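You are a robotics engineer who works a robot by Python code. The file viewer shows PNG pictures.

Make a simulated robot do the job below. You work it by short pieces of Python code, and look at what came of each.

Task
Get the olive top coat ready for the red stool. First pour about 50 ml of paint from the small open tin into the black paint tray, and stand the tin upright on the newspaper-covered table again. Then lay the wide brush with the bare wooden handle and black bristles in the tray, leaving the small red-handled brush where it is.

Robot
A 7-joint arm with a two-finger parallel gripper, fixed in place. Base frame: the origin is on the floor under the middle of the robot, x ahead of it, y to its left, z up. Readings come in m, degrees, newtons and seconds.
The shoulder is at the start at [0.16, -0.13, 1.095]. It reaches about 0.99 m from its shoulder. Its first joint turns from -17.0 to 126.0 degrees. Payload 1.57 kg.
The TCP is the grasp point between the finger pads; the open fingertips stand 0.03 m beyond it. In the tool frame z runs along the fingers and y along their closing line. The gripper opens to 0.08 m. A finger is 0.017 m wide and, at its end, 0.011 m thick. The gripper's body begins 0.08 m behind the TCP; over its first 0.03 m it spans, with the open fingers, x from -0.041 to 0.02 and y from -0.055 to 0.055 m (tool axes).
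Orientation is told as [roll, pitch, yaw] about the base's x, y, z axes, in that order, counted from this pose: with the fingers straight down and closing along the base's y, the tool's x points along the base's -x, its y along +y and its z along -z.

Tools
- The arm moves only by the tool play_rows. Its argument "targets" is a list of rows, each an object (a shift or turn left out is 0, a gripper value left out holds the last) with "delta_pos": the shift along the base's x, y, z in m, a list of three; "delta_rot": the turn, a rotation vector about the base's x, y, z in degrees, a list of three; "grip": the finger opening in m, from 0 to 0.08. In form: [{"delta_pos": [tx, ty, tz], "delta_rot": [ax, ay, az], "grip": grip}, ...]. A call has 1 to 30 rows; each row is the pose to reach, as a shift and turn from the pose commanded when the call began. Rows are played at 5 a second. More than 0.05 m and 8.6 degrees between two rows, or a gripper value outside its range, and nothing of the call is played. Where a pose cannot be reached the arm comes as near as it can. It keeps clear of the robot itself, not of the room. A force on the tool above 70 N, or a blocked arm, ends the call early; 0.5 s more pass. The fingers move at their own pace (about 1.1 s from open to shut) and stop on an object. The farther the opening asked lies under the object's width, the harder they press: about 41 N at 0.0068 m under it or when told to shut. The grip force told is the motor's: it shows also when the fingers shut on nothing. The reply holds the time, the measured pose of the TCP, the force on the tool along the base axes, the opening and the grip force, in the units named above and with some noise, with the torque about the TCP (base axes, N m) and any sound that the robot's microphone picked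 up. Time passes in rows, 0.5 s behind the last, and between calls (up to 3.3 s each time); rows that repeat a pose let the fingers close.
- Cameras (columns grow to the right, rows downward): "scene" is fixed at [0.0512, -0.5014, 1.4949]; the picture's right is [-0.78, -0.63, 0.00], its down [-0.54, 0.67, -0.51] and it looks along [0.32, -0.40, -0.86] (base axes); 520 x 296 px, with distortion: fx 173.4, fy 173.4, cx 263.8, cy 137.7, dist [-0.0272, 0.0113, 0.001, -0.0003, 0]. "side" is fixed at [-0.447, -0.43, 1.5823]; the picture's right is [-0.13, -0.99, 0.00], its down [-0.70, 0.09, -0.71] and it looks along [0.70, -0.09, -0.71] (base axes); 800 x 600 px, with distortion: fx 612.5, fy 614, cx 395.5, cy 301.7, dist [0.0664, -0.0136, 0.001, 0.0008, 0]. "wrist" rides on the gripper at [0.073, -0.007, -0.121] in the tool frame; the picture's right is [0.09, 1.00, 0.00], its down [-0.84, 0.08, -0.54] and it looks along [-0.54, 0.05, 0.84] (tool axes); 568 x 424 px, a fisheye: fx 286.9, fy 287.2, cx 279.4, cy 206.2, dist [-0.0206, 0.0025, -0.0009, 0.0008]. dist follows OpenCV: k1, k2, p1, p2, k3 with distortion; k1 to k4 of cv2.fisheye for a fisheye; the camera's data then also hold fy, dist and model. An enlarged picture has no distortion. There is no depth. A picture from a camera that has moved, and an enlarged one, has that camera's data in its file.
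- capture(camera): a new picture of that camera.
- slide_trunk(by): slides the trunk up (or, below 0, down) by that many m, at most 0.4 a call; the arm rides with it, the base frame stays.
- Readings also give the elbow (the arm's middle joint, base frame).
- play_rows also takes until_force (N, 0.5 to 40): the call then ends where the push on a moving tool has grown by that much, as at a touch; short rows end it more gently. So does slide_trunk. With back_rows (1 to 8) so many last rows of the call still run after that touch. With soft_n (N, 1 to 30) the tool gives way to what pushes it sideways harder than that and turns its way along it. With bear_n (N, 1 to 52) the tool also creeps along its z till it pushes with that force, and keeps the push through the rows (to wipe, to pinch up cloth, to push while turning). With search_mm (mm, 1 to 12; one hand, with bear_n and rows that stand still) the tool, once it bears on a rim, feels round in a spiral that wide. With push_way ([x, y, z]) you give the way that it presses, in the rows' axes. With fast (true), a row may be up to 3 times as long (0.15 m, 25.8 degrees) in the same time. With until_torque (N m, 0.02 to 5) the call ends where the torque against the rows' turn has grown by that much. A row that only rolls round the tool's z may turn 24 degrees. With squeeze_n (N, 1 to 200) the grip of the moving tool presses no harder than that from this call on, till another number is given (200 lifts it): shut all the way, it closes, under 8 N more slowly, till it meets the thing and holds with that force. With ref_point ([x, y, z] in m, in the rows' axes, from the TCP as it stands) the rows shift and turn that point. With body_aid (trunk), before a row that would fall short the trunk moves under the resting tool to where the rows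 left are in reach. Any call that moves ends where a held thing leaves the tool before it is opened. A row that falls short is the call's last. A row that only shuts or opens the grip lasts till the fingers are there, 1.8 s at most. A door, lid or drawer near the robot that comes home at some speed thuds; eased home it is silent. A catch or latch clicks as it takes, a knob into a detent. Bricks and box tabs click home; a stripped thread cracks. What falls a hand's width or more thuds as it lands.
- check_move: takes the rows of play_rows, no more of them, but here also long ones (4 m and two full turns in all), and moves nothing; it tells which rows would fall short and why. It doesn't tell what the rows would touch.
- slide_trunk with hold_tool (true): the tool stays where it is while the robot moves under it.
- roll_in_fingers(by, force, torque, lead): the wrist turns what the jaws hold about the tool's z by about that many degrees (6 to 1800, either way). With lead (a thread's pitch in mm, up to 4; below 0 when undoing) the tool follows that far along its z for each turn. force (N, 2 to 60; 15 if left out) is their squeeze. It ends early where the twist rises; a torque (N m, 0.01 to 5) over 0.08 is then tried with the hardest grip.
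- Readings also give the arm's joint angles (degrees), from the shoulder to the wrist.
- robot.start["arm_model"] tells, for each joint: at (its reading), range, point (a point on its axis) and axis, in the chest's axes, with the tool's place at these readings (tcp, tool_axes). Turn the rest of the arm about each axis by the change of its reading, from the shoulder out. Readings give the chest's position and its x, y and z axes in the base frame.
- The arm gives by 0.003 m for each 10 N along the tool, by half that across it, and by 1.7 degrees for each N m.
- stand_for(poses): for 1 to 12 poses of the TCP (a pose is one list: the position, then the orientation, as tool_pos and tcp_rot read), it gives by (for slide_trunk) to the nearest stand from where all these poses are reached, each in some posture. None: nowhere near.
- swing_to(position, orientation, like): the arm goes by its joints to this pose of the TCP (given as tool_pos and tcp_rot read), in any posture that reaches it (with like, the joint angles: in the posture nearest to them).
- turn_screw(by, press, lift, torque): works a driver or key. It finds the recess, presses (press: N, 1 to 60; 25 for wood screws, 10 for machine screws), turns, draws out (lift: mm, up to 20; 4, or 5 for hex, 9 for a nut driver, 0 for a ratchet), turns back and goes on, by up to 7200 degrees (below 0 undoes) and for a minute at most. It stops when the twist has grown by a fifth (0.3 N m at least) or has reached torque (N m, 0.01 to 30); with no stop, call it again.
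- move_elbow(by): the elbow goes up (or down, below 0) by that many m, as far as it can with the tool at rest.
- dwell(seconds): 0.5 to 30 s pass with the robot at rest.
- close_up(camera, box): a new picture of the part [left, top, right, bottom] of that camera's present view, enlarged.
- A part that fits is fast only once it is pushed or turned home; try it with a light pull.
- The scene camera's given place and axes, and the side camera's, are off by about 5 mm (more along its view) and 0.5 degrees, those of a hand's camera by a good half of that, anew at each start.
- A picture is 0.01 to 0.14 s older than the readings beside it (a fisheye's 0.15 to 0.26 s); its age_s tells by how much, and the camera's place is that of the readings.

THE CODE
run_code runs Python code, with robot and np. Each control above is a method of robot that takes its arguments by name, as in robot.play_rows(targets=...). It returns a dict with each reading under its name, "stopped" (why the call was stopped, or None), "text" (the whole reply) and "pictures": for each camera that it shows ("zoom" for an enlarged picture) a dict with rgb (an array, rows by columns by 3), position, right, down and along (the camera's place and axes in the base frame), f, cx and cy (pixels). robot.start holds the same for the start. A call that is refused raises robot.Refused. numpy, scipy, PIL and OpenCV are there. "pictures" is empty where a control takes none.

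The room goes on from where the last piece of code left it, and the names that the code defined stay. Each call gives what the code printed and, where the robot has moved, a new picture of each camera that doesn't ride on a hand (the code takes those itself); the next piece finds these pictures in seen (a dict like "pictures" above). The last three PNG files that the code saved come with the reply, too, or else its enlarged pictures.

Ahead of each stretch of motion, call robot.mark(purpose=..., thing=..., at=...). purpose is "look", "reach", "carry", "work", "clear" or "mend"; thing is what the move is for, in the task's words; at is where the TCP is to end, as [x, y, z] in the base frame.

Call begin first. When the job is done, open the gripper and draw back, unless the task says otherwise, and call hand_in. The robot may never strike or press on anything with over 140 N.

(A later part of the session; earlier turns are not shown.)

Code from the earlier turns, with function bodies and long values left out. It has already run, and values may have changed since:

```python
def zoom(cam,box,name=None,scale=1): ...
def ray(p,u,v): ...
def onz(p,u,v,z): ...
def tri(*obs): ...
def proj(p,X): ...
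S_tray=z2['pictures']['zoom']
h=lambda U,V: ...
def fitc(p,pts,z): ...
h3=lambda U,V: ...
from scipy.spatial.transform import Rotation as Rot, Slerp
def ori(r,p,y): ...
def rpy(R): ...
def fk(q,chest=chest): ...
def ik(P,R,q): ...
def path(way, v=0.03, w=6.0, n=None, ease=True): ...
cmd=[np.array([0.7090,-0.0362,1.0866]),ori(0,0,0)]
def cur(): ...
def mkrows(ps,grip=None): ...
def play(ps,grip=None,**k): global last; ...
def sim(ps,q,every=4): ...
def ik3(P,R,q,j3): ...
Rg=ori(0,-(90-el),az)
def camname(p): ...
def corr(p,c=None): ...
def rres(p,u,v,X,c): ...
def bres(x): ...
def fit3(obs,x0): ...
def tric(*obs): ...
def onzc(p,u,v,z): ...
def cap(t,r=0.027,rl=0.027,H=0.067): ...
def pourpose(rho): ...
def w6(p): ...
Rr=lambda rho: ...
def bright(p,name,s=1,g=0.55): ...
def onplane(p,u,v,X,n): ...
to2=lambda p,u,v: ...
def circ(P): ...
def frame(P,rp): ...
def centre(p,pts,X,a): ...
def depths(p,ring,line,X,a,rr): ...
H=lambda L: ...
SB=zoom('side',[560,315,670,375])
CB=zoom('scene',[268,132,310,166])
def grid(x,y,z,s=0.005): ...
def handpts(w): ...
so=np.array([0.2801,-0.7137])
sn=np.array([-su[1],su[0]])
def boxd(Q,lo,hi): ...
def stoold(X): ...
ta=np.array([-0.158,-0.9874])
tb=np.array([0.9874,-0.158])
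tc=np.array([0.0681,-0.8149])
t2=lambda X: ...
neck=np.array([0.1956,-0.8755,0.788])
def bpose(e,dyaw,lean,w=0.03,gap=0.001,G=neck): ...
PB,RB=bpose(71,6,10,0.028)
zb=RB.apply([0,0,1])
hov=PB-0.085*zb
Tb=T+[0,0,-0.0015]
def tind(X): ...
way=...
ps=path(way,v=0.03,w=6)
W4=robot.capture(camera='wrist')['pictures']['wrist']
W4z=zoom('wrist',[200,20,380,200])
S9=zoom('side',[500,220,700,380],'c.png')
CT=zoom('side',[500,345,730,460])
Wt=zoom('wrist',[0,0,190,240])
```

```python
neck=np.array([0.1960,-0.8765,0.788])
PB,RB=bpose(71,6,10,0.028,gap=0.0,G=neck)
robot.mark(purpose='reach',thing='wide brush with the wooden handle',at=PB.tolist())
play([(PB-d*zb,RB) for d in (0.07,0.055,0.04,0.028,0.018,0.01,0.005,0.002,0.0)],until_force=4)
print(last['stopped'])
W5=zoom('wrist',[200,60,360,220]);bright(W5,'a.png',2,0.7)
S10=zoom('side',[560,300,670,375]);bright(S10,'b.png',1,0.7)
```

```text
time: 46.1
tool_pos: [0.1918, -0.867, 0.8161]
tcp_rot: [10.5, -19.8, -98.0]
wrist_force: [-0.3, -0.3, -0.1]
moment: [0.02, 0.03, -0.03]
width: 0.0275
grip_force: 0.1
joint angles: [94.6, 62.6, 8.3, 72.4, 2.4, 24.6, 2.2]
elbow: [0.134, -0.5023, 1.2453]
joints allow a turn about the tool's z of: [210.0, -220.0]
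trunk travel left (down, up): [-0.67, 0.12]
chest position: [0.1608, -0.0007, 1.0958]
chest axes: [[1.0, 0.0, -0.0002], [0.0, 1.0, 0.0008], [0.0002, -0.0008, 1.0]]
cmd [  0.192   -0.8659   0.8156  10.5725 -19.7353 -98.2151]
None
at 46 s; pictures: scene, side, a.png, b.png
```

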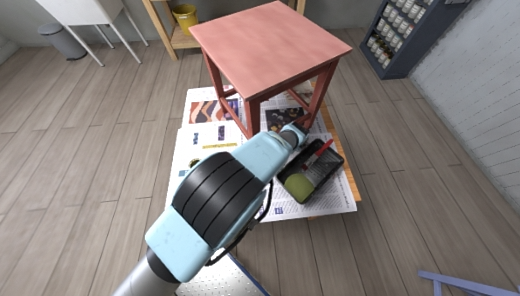

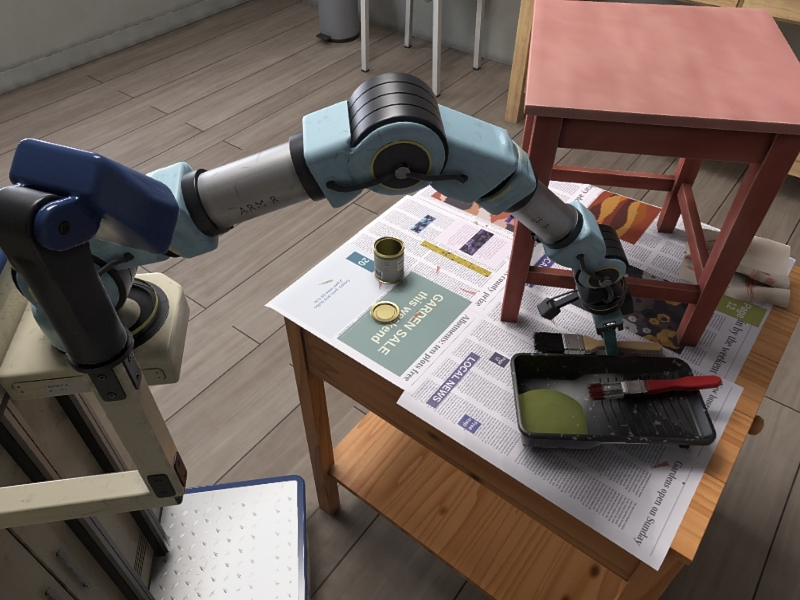

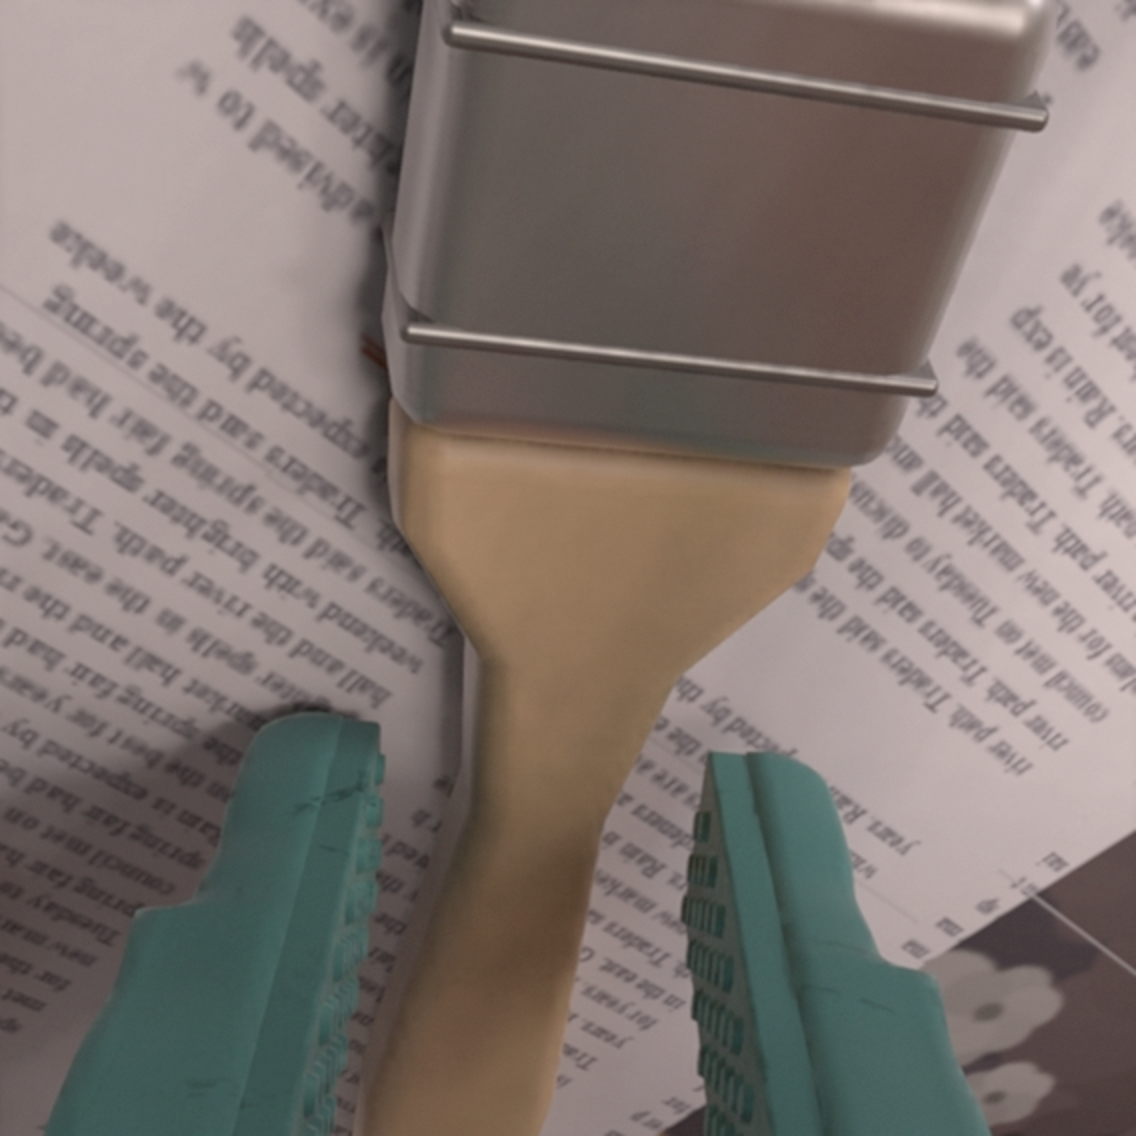

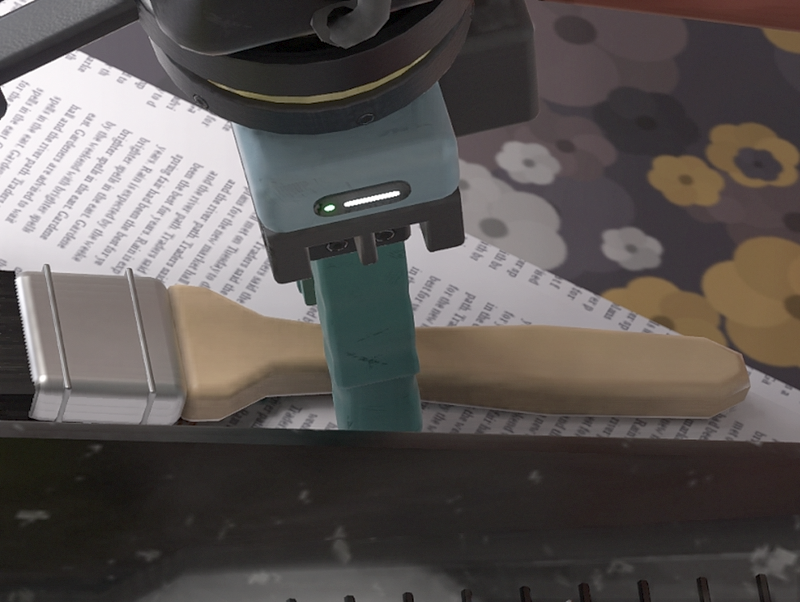

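```python
PG=PB+0.0022*zb
robot.mark(purpose='reach',thing='wide brush with the wooden handle',at=PG.tolist())
play([(PB+0.001*zb,RB),(PG,RB),(PG,RB)],grip=[0.02,0.016,0.0],squeeze_n=28)
W6=zoom('wrist',[200,60,360,220]);bright(W6,'a.png',2,0.7)
S11=zoom('side',[525,295,675,375]);bright(S11,'b.png',1,0.7)
```

```text
time: 47.1
tool_pos: [0.1922, -0.867, 0.8159]
tcp_rot: [10.4, -19.8, -98.1]
wrist_force: [-0.6, 0.5, 5.1]
moment: [-0.02, 0.06, 0.0]
width: 0.0173
grip_force: 24.5
joint angles: [94.4, 62.6, 8.2, 72.4, 2.4, 24.5, 2.4]
elbow: [0.1352, -0.5033, 1.2459]
joints allow a turn about the tool's z of: [210.0, -220.0]
trunk travel left (down, up): [-0.67, 0.12]
chest position: [0.1608, -0.0005, 1.0959]
chest axes: [[1.0, 0.0, -0.0002], [0.0, 1.0, 0.0005], [0.0002, -0.0005, 1.0]]
cmd [  0.1923  -0.8667   0.8136  10.5725 -19.7353 -98.2151]
at 47 s; pictures: scene, side, a.png, b.png
```

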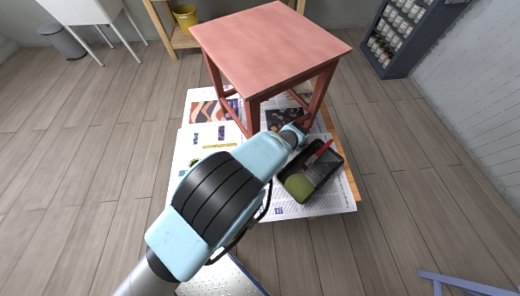

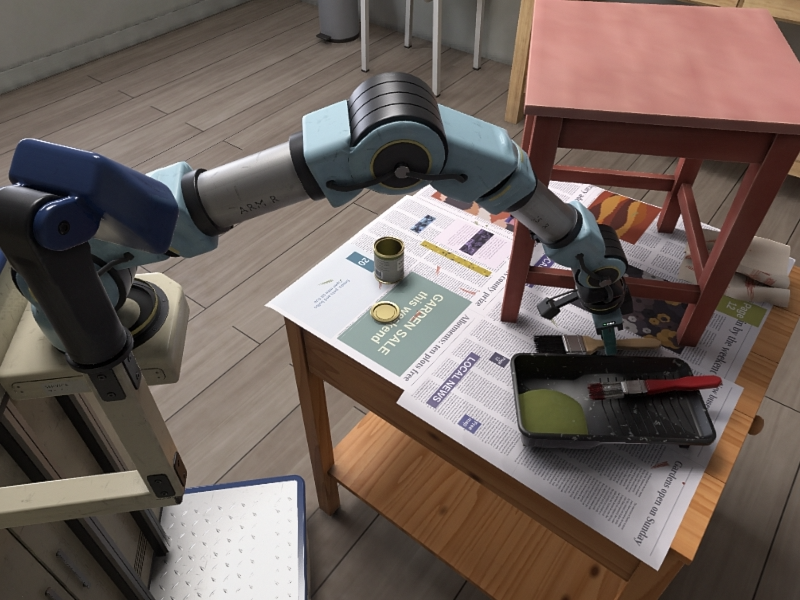

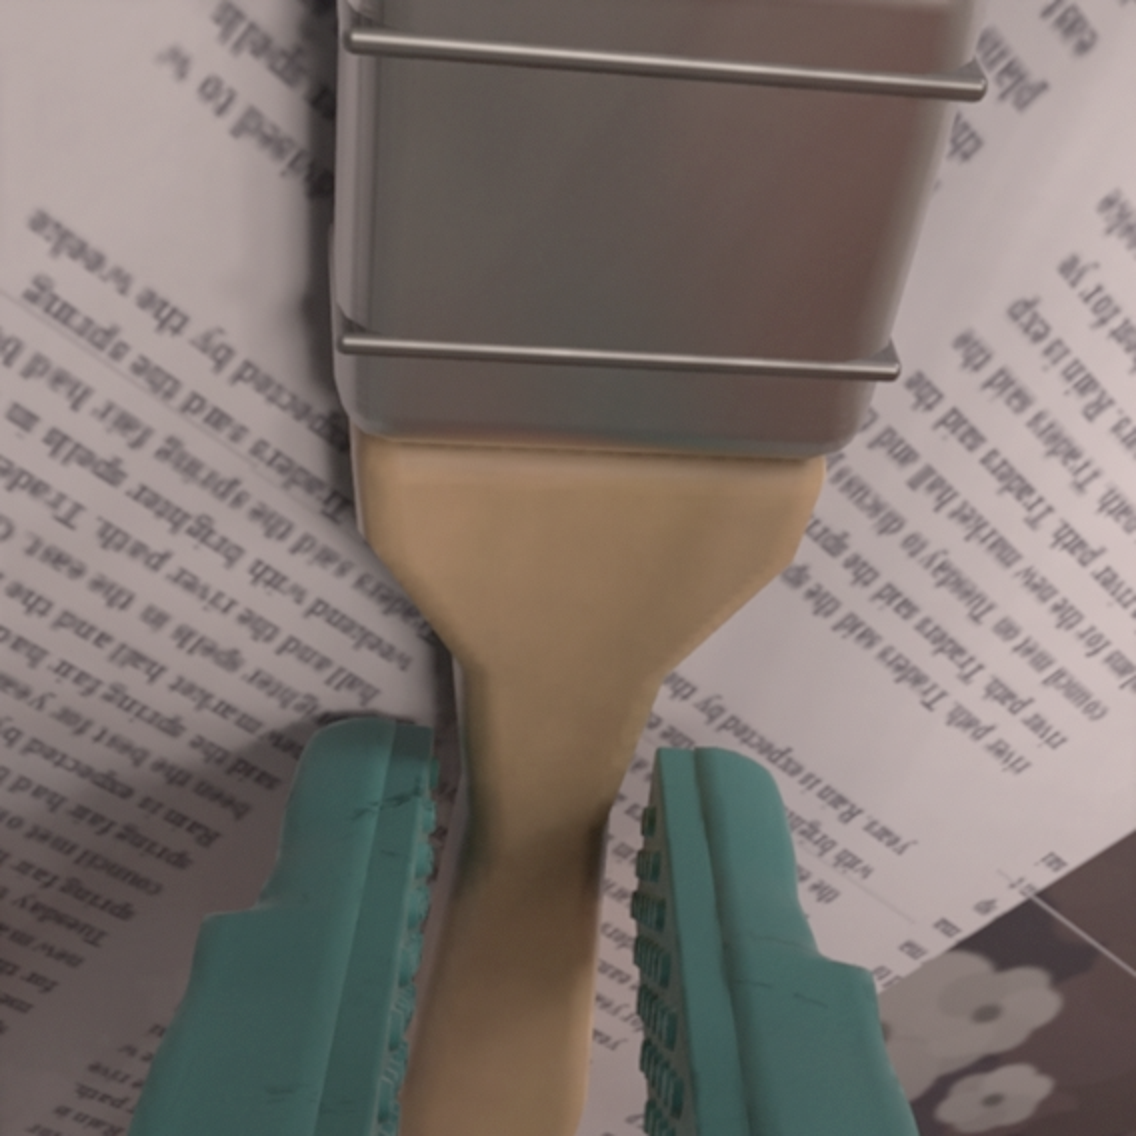

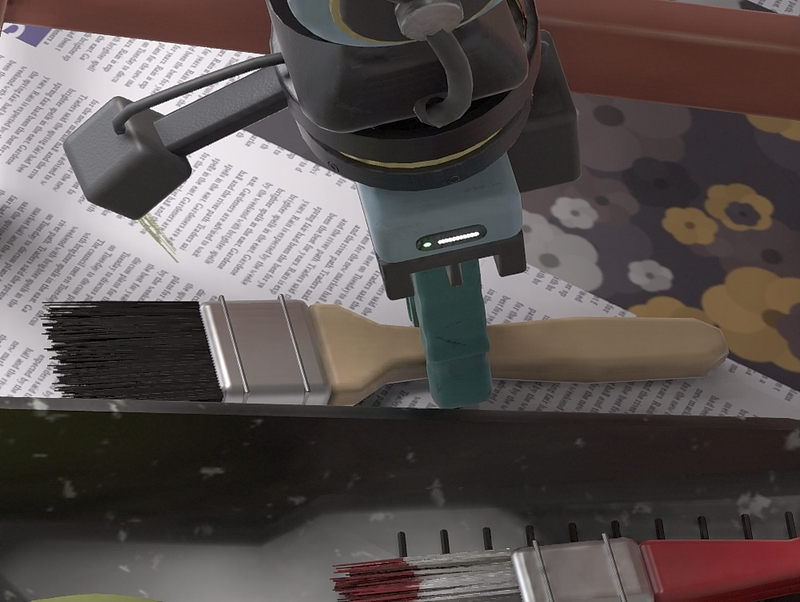

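```python
Pm,Rm=np.array(last['tool_pos']),ori(*last['tcp_rot'])
neck_t=Rm.inv().apply(np.array([0.1960,-0.8765,0.7885])-Pm);print(neck_t)
def traypose(a_,b_,z,R):
    N=np.r_[tc+a_*ta+b_*tb,z];return N-R.apply(neck_t),R
hv=traypose(0.008,-0.029,0.866,ori(2,-29.5,-99.1))
way=[cur(),w6((PG-0.035*zb+[-0.002,0,0],RB)),w6((PG-0.078*zb+[-0.016,0,0],RB)),[0.105,-0.815,0.899,6,-24,-98.6],w6(hv)]
ps=path(way,v=0.02,w=4);print(len(ps))
br=Rm.inv().apply(np.array([[0.1935,-0.964,0.794],[0.1935,-0.964,0.782],[0.192,-0.751,0.782],[0.233,-0.757,0.782]])-Pm)
for P,R in ps: print(P,stoold(P+R.apply(np.vstack(handpts(0.018)))).min().round(3),stoold(P+R.apply(br)).min().round(3),t2(P+R.apply(br[2])))
c=robot.check_move(targets=mkrows(ps+[traypose(0.008,-0.029,0.812,ori(0,-29.5,-99.1))]));print(c['text'])
if c['every row is in reach'] is not False and 'every row' in c['text']:
    robot.mark(purpose='carry',thing='wide brush with the wooden handle',at=traypose(0.008,-0.029,0.812,hv[1])[0].tolist())
    play(ps)
    W7=zoom('wrist',[200,60,360,220]);bright(W7,'a.png',2,0.7)
    S12=zoom('side',[500,335,730,460]);bright(S12,'b.png',1,0.7)
    W7f=robot.capture(camera='wrist')['pictures']['wrist'];bright(W7f,'c.png',2,0.7)
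```

```text
[ 0.0009 -0.0002  0.0292]
13
[ 0.1915 -0.8642  0.82  ] 0.011 0.04 [-0.0853  0.1113  0.7861]
[ 0.1891 -0.8593  0.8328] 0.017 0.041 [-0.0898  0.1081  0.799 ]
[ 0.1843 -0.8527  0.8503] 0.026 0.045 [-0.0956  0.1024  0.8165]
[ 0.1772 -0.8465  0.8697] 0.03 0.039 [-0.1006  0.0944  0.8359]
[ 0.1678 -0.8402  0.8843] 0.041 0.039 [-0.1053  0.0841  0.8505]
[ 0.1547 -0.8331  0.8907] 0.055 0.051 [-0.1101  0.0702  0.8562]
[ 0.1367 -0.8252  0.8955] 0.072 0.071 [-0.1144  0.0516  0.8589]
[ 0.117  -0.8182  0.8984] 0.087 0.094 [-0.1174  0.0316  0.859 ]
[ 0.0981 -0.8135  0.8989] 0.102 0.115 [-0.1182  0.0127  0.8569]
[ 0.0795 -0.8096  0.8982] 0.117 0.135 [-0.1181 -0.0059  0.8535]
[ 0.0604 -0.8066  0.8961] 0.133 0.155 [-0.117  -0.0248  0.8486]
[ 0.0464 -0.8051  0.8935] 0.145 0.17 [-0.1153 -0.0385  0.8439]
[ 0.0395 -0.8047  0.8919] 0.151 0.177 [-0.1142 -0.0452  0.8412]
every row is in reach
time: 50.3
tool_pos: [0.0384, -0.8055, 0.8929]
tcp_rot: [2.0, -29.3, -99.2]
wrist_force: [0.6, -1.0, -0.2]
moment: [-0.04, 0.04, -0.02]
width: 0.0171
grip_force: 23.2
joint angles: [104.4, 47.1, 4.7, 94.1, 0.0, 9.8, -3.5]
elbow: [0.0815, -0.4416, 1.3427]
joints allow a turn about the tool's z of: [230.0, -220.0]
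trunk travel left (down, up): [-0.67, 0.12]
chest position: [0.1607, -0.0006, 1.0958]
chest axes: [[1.0, 0.0, -0.0001], [0.0, 1.0, 0.0006], [0.0001, -0.0006, 1.0]]
cmd [  0.0395  -0.8047   0.8919   2.     -29.5    -99.1   ]
at 50 s; pictures: scene, side, a.png, b.png, c.png
```

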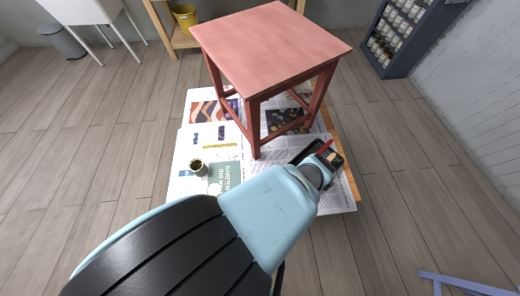

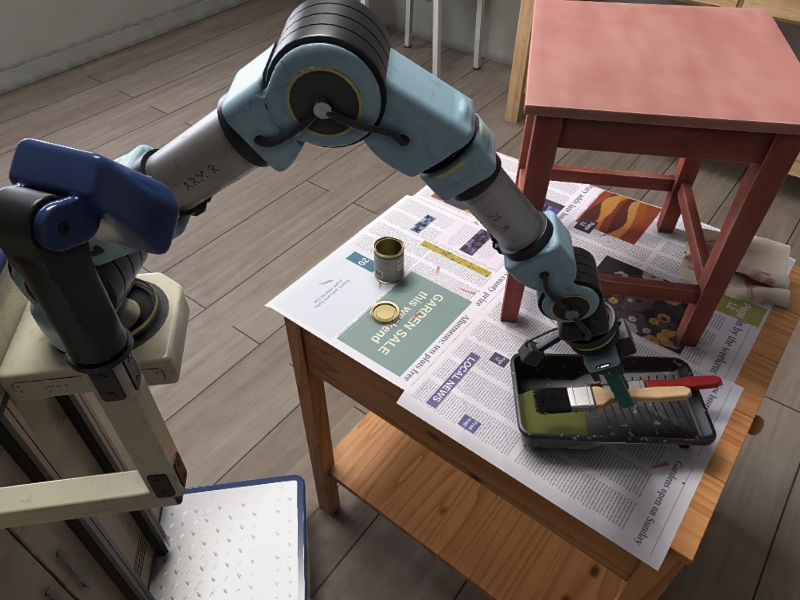

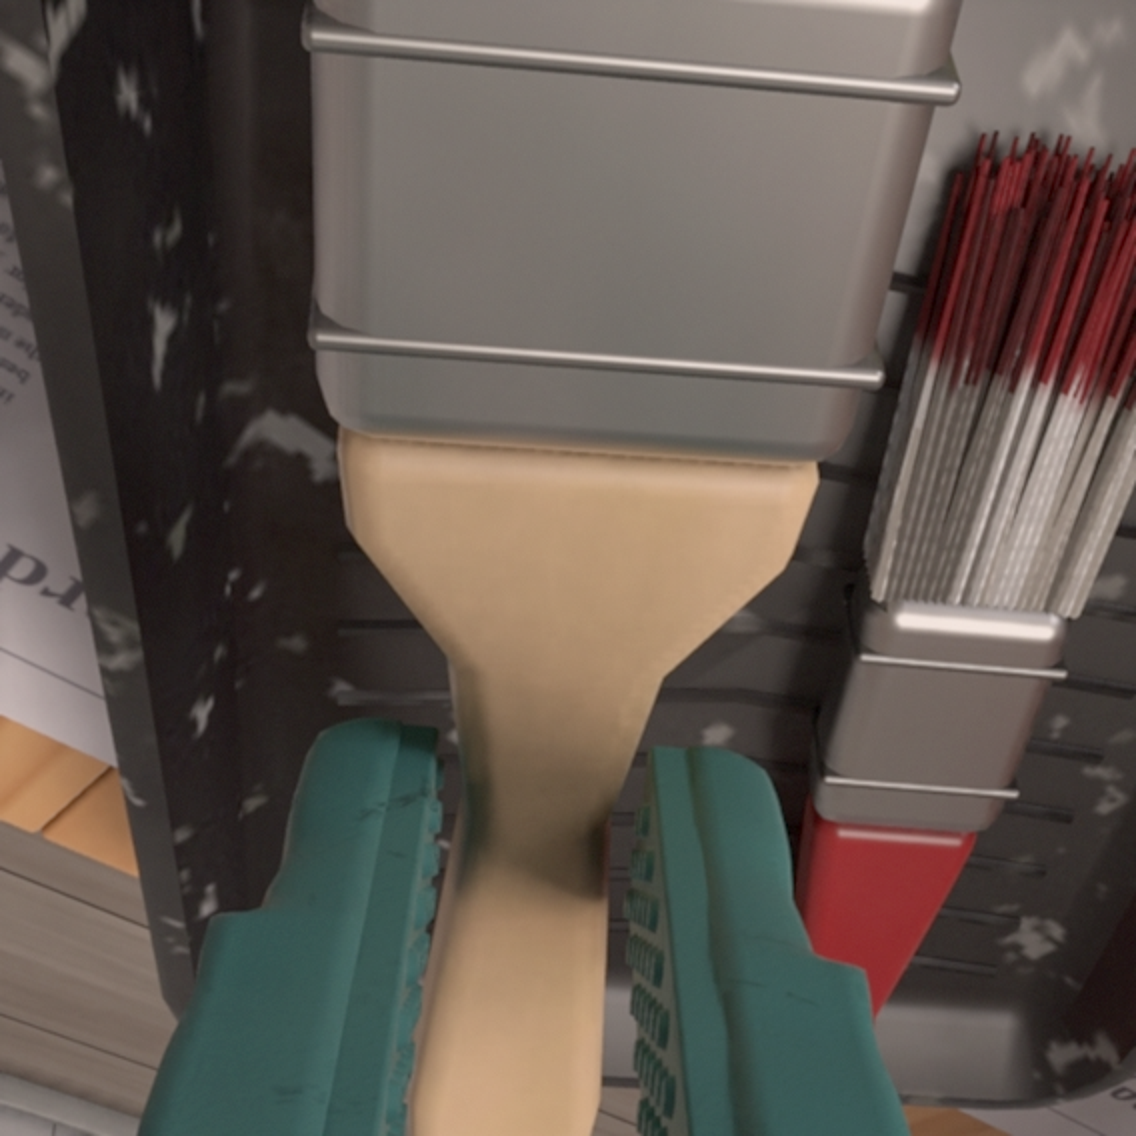

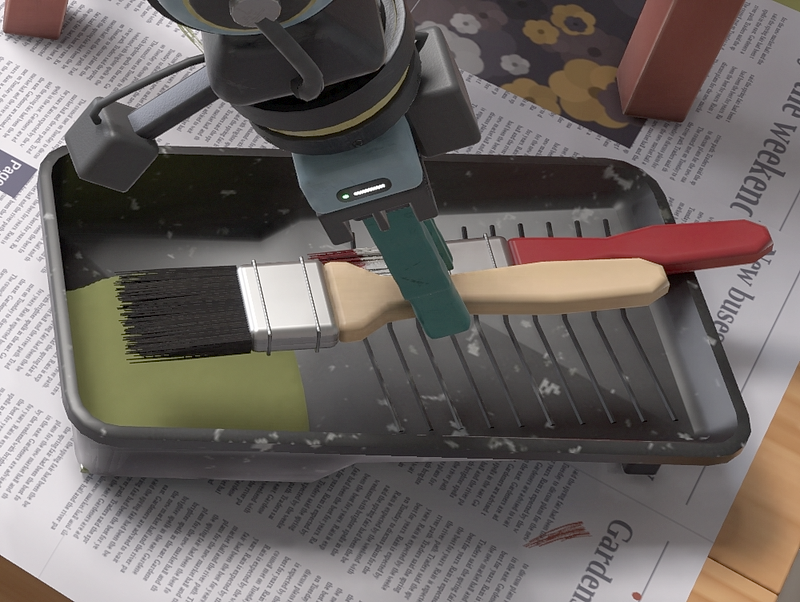

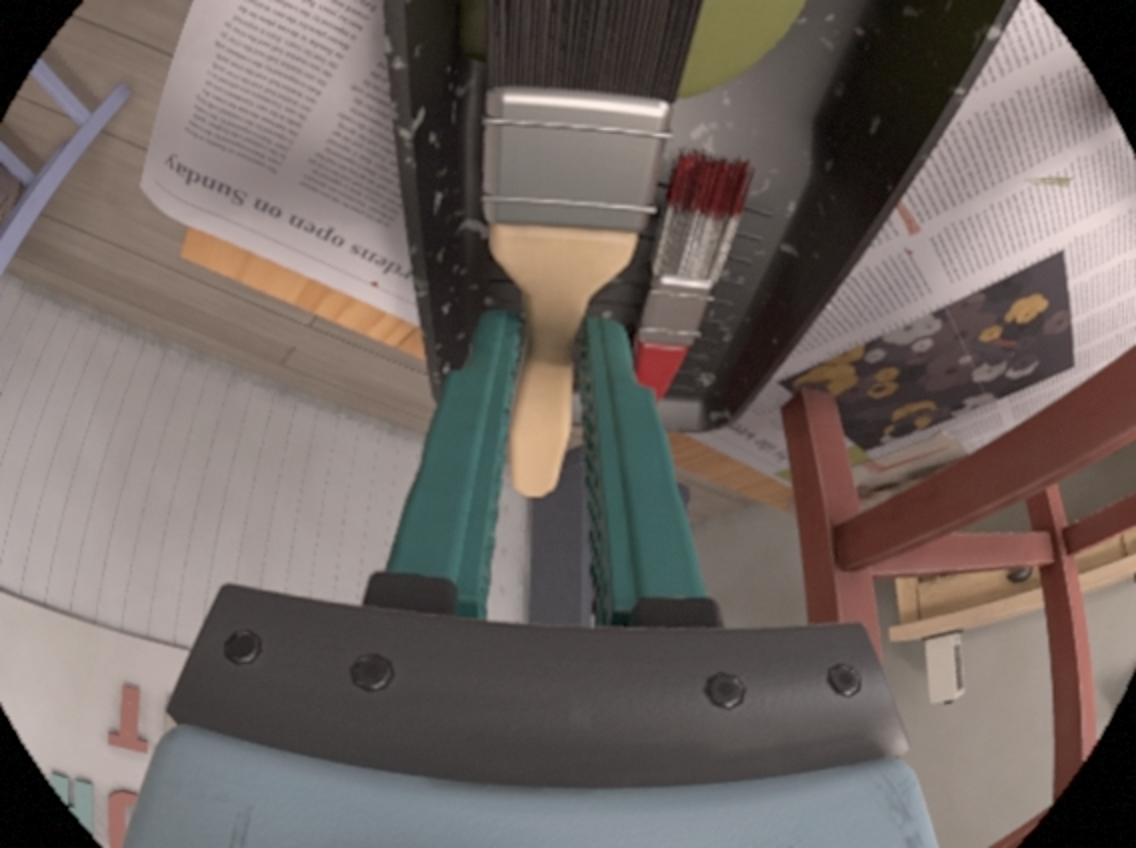

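```python
pts={}
for n,o in dict(w1L=((W7,*h(306,37)),(S12,268,332)),w1R=((W7,*h(957,92)),(S12,253,260)),w2L=((W7,*h(311,338)),(S12,319,328)),w2R=((W7,*h(882,379)),(S12,302,257)),end=((W7f,*h(535,494)),(S12,667,281))).items():
    X,e=tric(*o);pts[n]=X;print(n,t2(X),e)
print('tips',t2(onzc(S12,114,275,0.850)),t2(onzc(S12,127,362,0.838)))
print('near wall paint',t2(onzc(Wt,*h(380,3),0.788)),t2(onzc(Wt,*h(540,68),0.788)),'side wall',t2(onzc(Wt,*h(200,420),0.788)))
print('red',t2(tric((W7,*h(860,658)),(S_tray,432,326))[0]))
```

```text
w1L [-0.0614 -0.0476  0.8635] [0.0006, 0.0006]
w1R [-0.0601 -0.0092  0.8601] [0.0006, 0.0006]
w2L [-0.042  -0.0474  0.8659] [0.0012, 0.0012]
w2R [-0.0402 -0.0087  0.862 ] [0.0006, 0.0006]
end [ 0.0976 -0.0278  0.8793] [0.0008, 0.0008]
tips [-0.1153 -0.0106  0.85  ] [-0.1125 -0.0455  0.838 ]
near wall paint [-0.1274  0.003   0.788 ] [-0.1267  0.0239  0.788 ] side wall [-0.0744 -0.0647  0.788 ]
red [0.0377 0.0119 0.819 ]
at 50 s; pictures: none, as the robot has not moved
```

```python
RF=ori(2.5,-30.7,-99.1)
pf=lambda z:traypose(0.008,-0.029,z,RF)
robot.mark(purpose='carry',thing='wide brush with the wooden handle',at=pf(0.811)[0].tolist())
play([pf(z) for z in (0.852,0.838,0.826,0.819,0.815,0.812,0.810,0.808,0.8065,0.805)],until_force=2.5)
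print(last['stopped'],t2(np.array(last['tool_pos'])+RF.apply(neck_t)))
S13=zoom('side',[500,335,730,460]);bright(S13,'a.png',1,0.7)
W8=robot.capture(camera='wrist')['pictures']['wrist'];bright(W8,'b.png',2,0.7)
```

```text
time: 53.8
tool_pos: [0.0384, -0.8047, 0.8359]
tcp_rot: [2.7, -30.5, -99.1]
wrist_force: [1.1, 0.5, -0.5]
moment: [0.0, 0.02, 0.0]
width: 0.0172
grip_force: 23.4
joint angles: [105.9, 52.9, 6.2, 94.4, -0.4, 2.6, -4.8]
elbow: [0.0693, -0.4623, 1.3067]
joints allow a turn about the tool's z of: [250.0, -240.0]
trunk travel left (down, up): [-0.671, 0.119]
chest position: [0.1607, -0.0006, 1.0957]
chest axes: [[1.0, 0.0, -0.0001], [0.0, 1.0, 0.0006], [0.0001, -0.0006, 1.0]]
stopped in row 10: the force on the tool changed by as much as was asked; the commanded pose now lies on the row's line, as far along as the tool got
cmd [  0.0384  -0.8047   0.8359   2.7    -30.5    -99.1   ]
stopped in row 10: the force on the tool changed by as much as was asked; the commanded pose now lies on the row's line, as far along as the tool got [ 0.0087 -0.0298  0.8103]
at 54 s; pictures: scene, side, a.png, b.png
```

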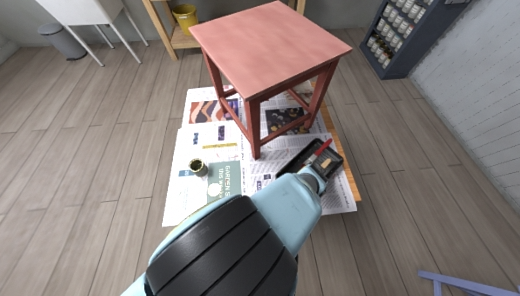

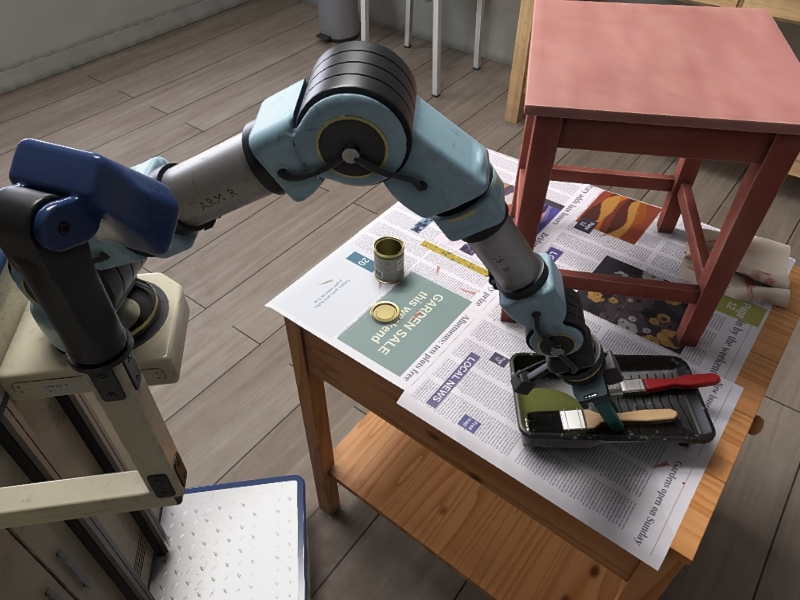

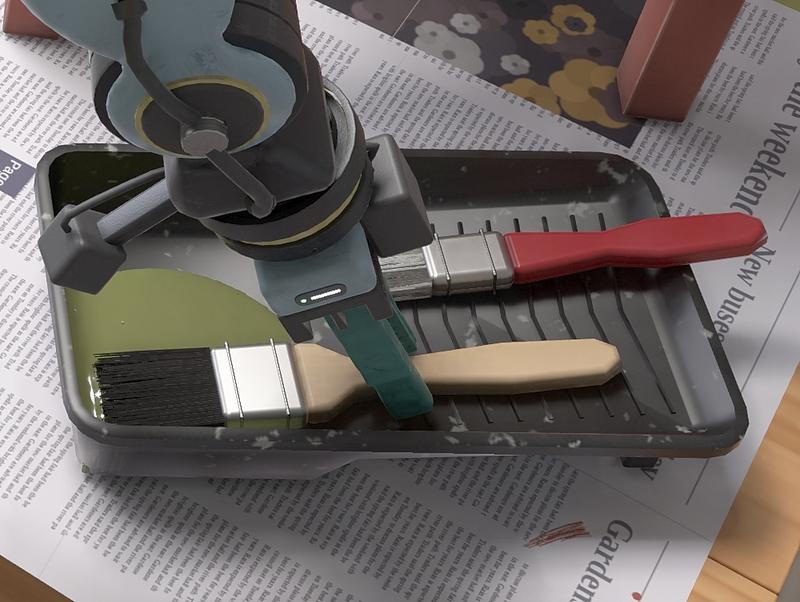

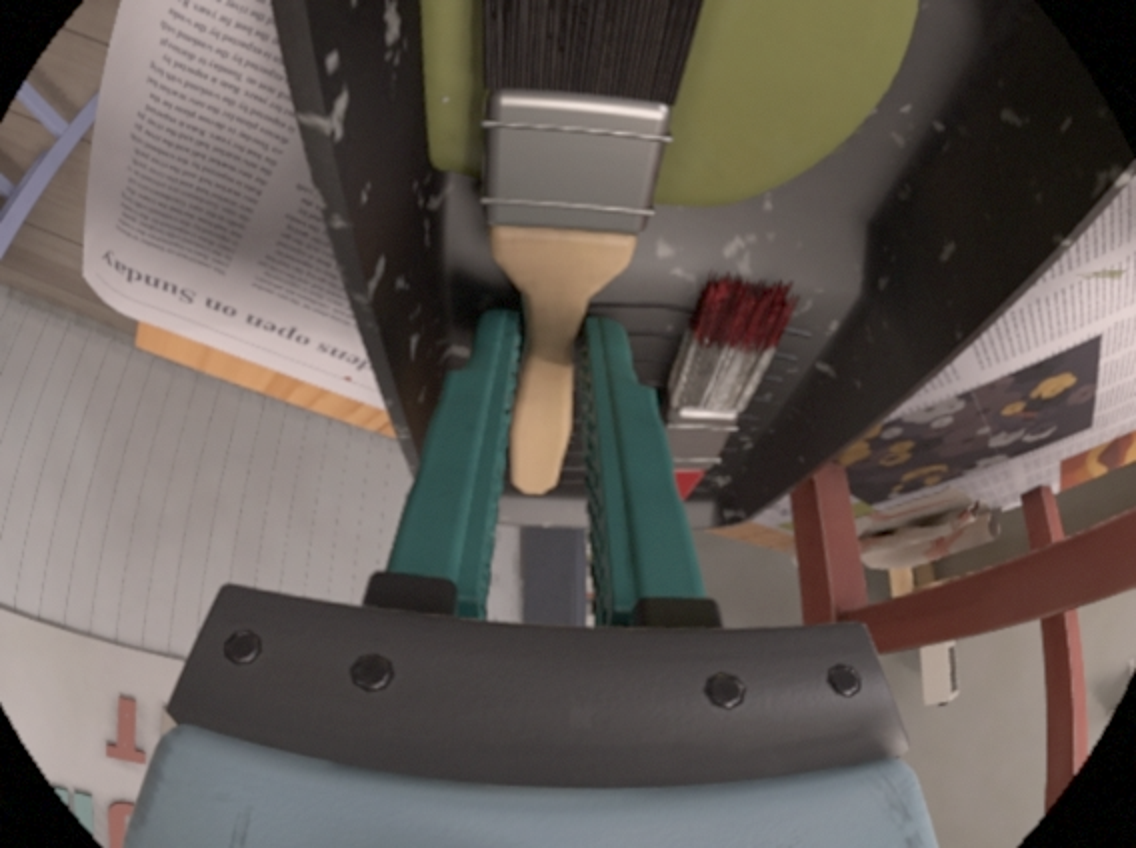

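```python
P0,Rc=cmd[0].copy(),cmd[1];zc=Rc.apply([0,0,1])
end=P0-0.125*zc
robot.mark(purpose='clear',thing='wide brush with the wooden handle',at=end.tolist())
ps=[(P0,Rc)]+[(P0-d*zc,Rc) for d in (0.006,0.02,0.045,0.075,0.10,0.117,0.125)]
c=robot.check_move(targets=mkrows(ps));print(c['text'])
play(ps[:1],grip=0.03)
assert last['width']>0.026
play(ps[1:],grip=[0.03]*3+[0.06]*4)
S14=zoom('side',[500,335,730,460]);bright(S14,'a.png',1,0.7)
W9=robot.capture(camera='wrist')['pictures']['wrist'];bright(W9,'b.png',2,0.7)
S15=zoom('side',[510,420,560,460]);bright(S15,'c.png',1,0.7)
```

```text
every row is in reach
time: 54.5
tool_pos: [0.0387, -0.8042, 0.8362]
tcp_rot: [2.7, -30.5, -99.1]
wrist_force: [-0.5, 0.3, -1.2]
mean force: [0.12, 0.09, 0.09]
moment: [-0.03, -0.01, -0.02]
width: 0.0305
grip_force: 0.1
joint angles: [105.8, 52.8, 6.2, 94.5, -0.4, 2.6, -4.8]
elbow: [0.0693, -0.4623, 1.3067]
joints allow a turn about the tool's z of: [250.0, -240.0]
trunk travel left (down, up): [-0.671, 0.119]
chest position: [0.1607, -0.0006, 1.0958]
chest axes: [[1.0, 0.0, -0.0001], [0.0, 1.0, 0.0006], [0.0001, -0.0006, 1.0]]
cmd [  0.0384  -0.8047   0.8359   2.7    -30.5    -99.1   ]
time: 56.2
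tool_pos: [0.043, -0.7405, 0.9452]
tcp_rot: [2.6, -30.7, -99.0]
wrist_force: [0.2, 0.1, -0.6]
moment: [-0.01, -0.02, 0.01]
width: 0.0602
grip_force: 0.0
joint angles: [108.8, 35.5, 8.3, 108.2, -0.1, 6.0, -4.9]
elbow: [0.0798, -0.3827, 1.4013]
joints allow a turn about the tool's z of: [240.0, -230.0]
trunk travel left (down, up): [-0.671, 0.119]
chest position: [0.1607, -0.0003, 1.0958]
chest axes: [[1.0, 0.0, -0.0001], [0.0, 1.0, 0.0004], [0.0001, -0.0004, 1.0]]
cmd [  0.0426  -0.7412   0.9435   2.7    -30.5    -99.1   ]
at 56 s; pictures: scene, side, a.png, b.png, c.png
```

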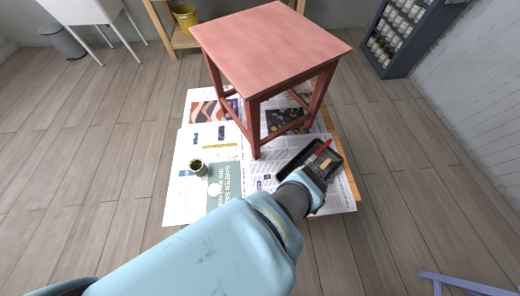

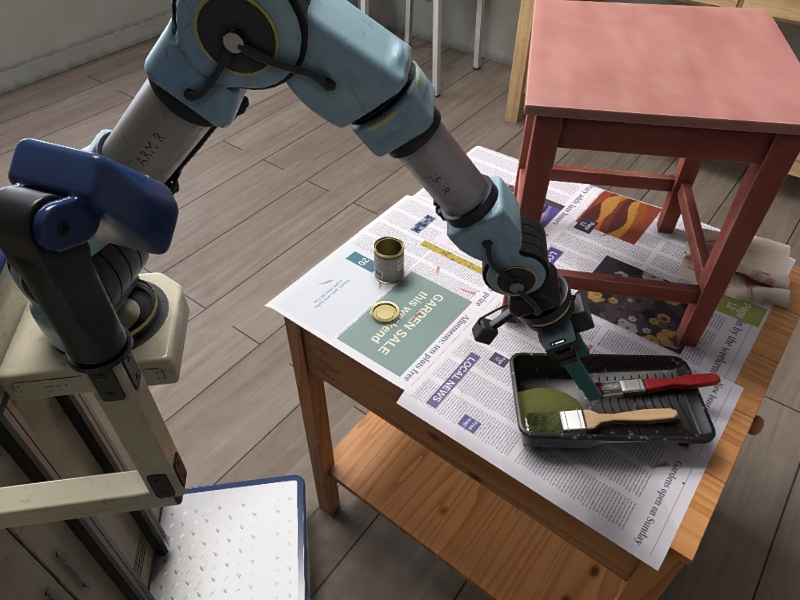

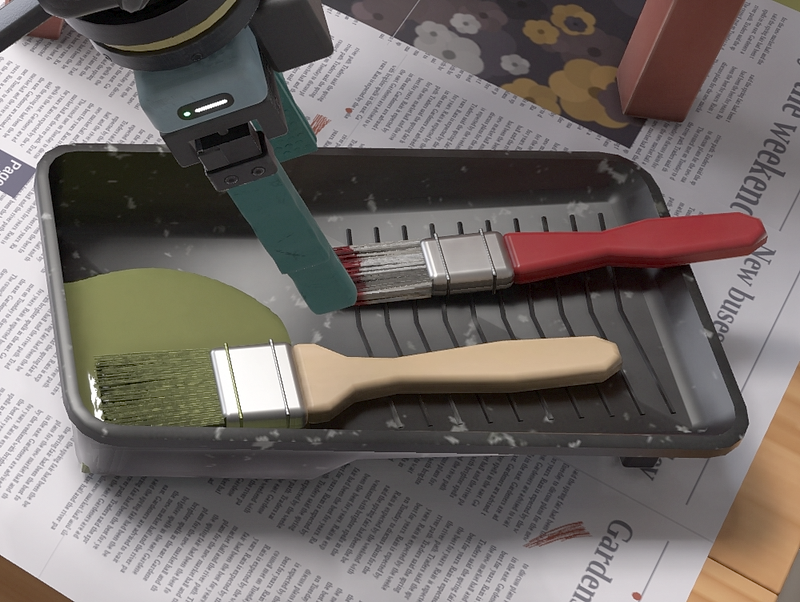

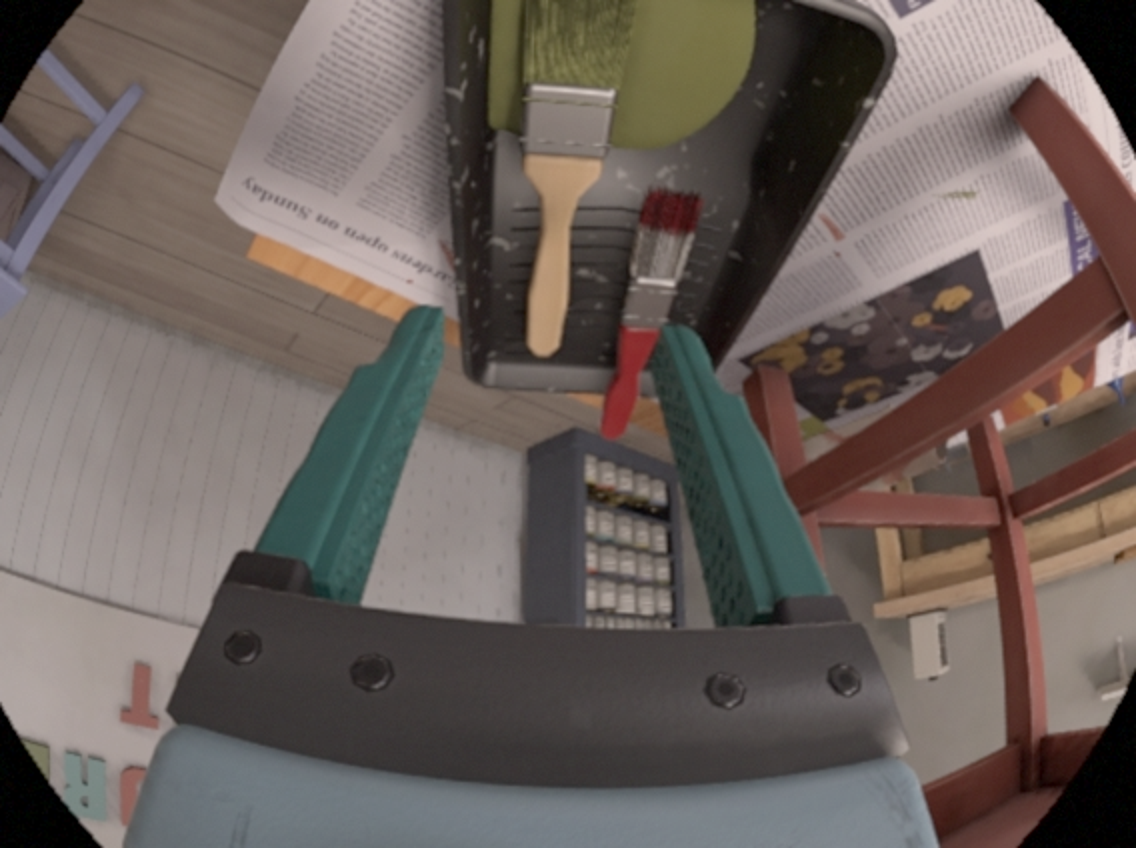

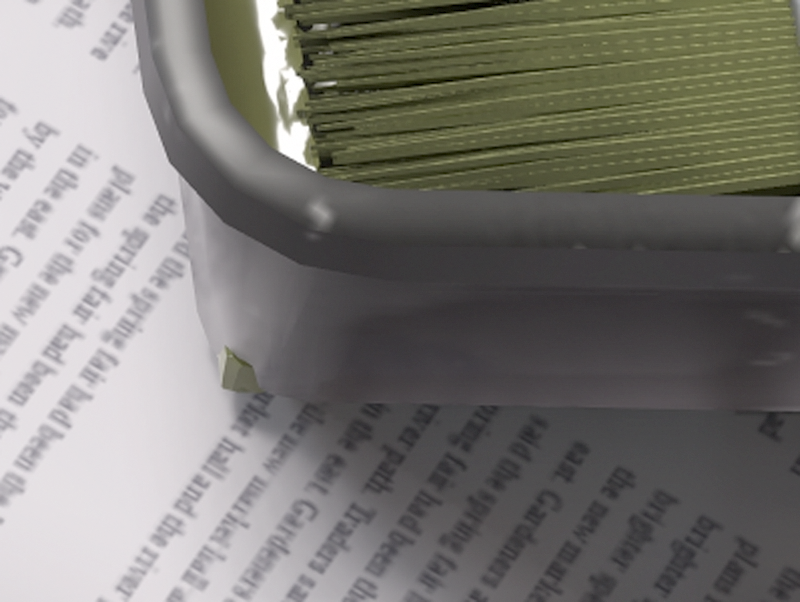

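```python
S16=zoom('side',[500,335,730,460]);bright(S16,'a.png',1,0.7)
C9=zoom('scene',[185,154,213,180]);bright(C9,'b.png',2,0.6)
S17=zoom('side',[330,210,560,420],'c.png')
print('red end shift',np.linalg.norm(onzc(S12,771,240,0.846)-onzc(S14,766,231,0.846)))
```

```text
red end shift 0.004832732907275503
at 56 s; pictures: a.png, b.png, c.png
```

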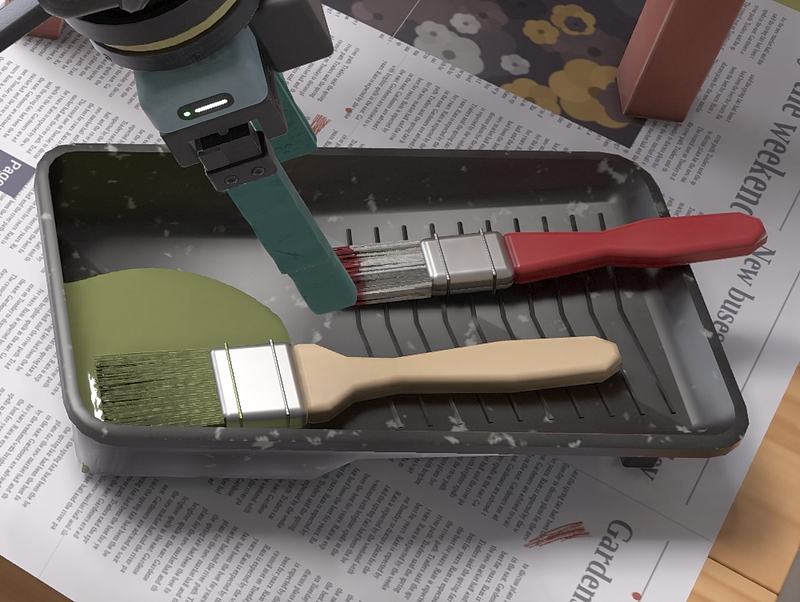

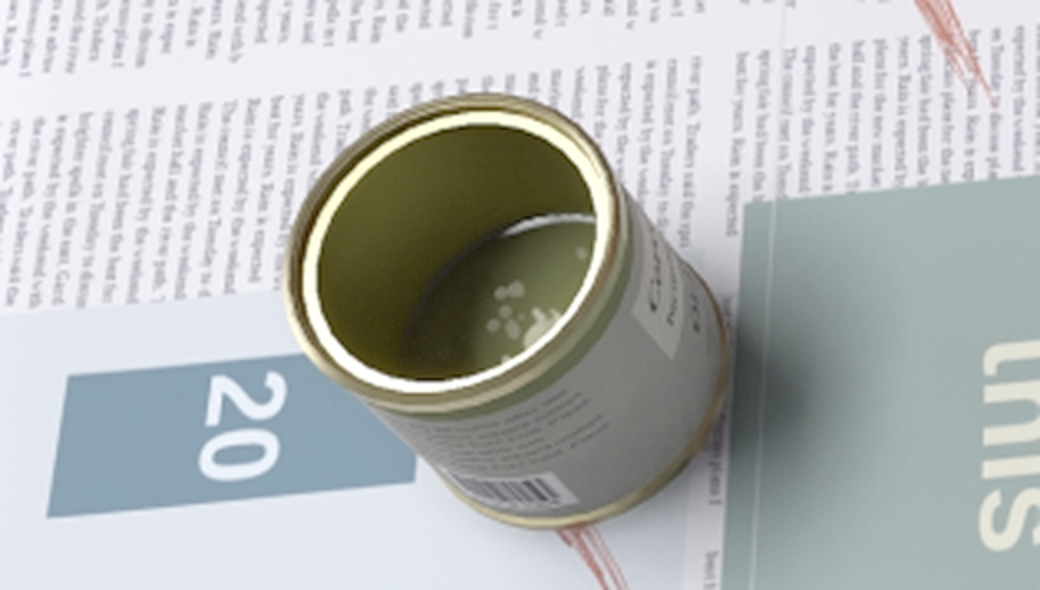

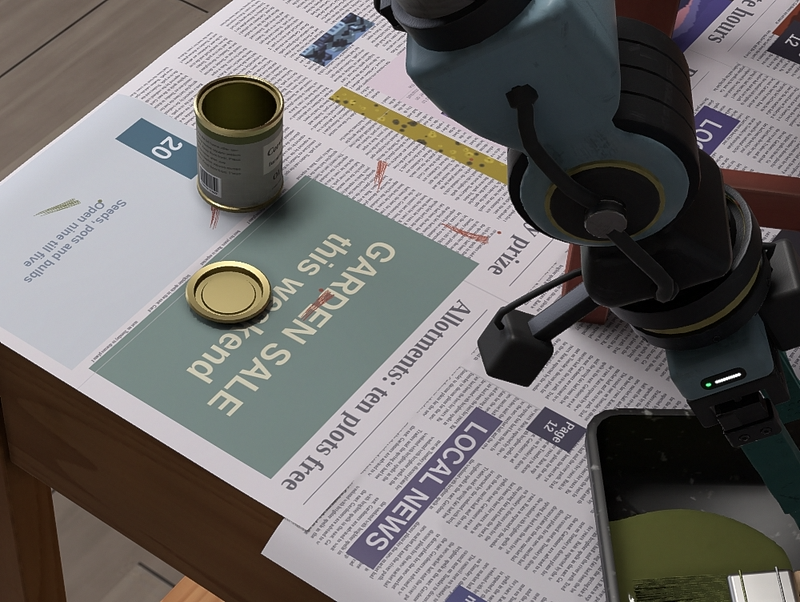

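Request:
hand_in()

```text
Handed in.
```

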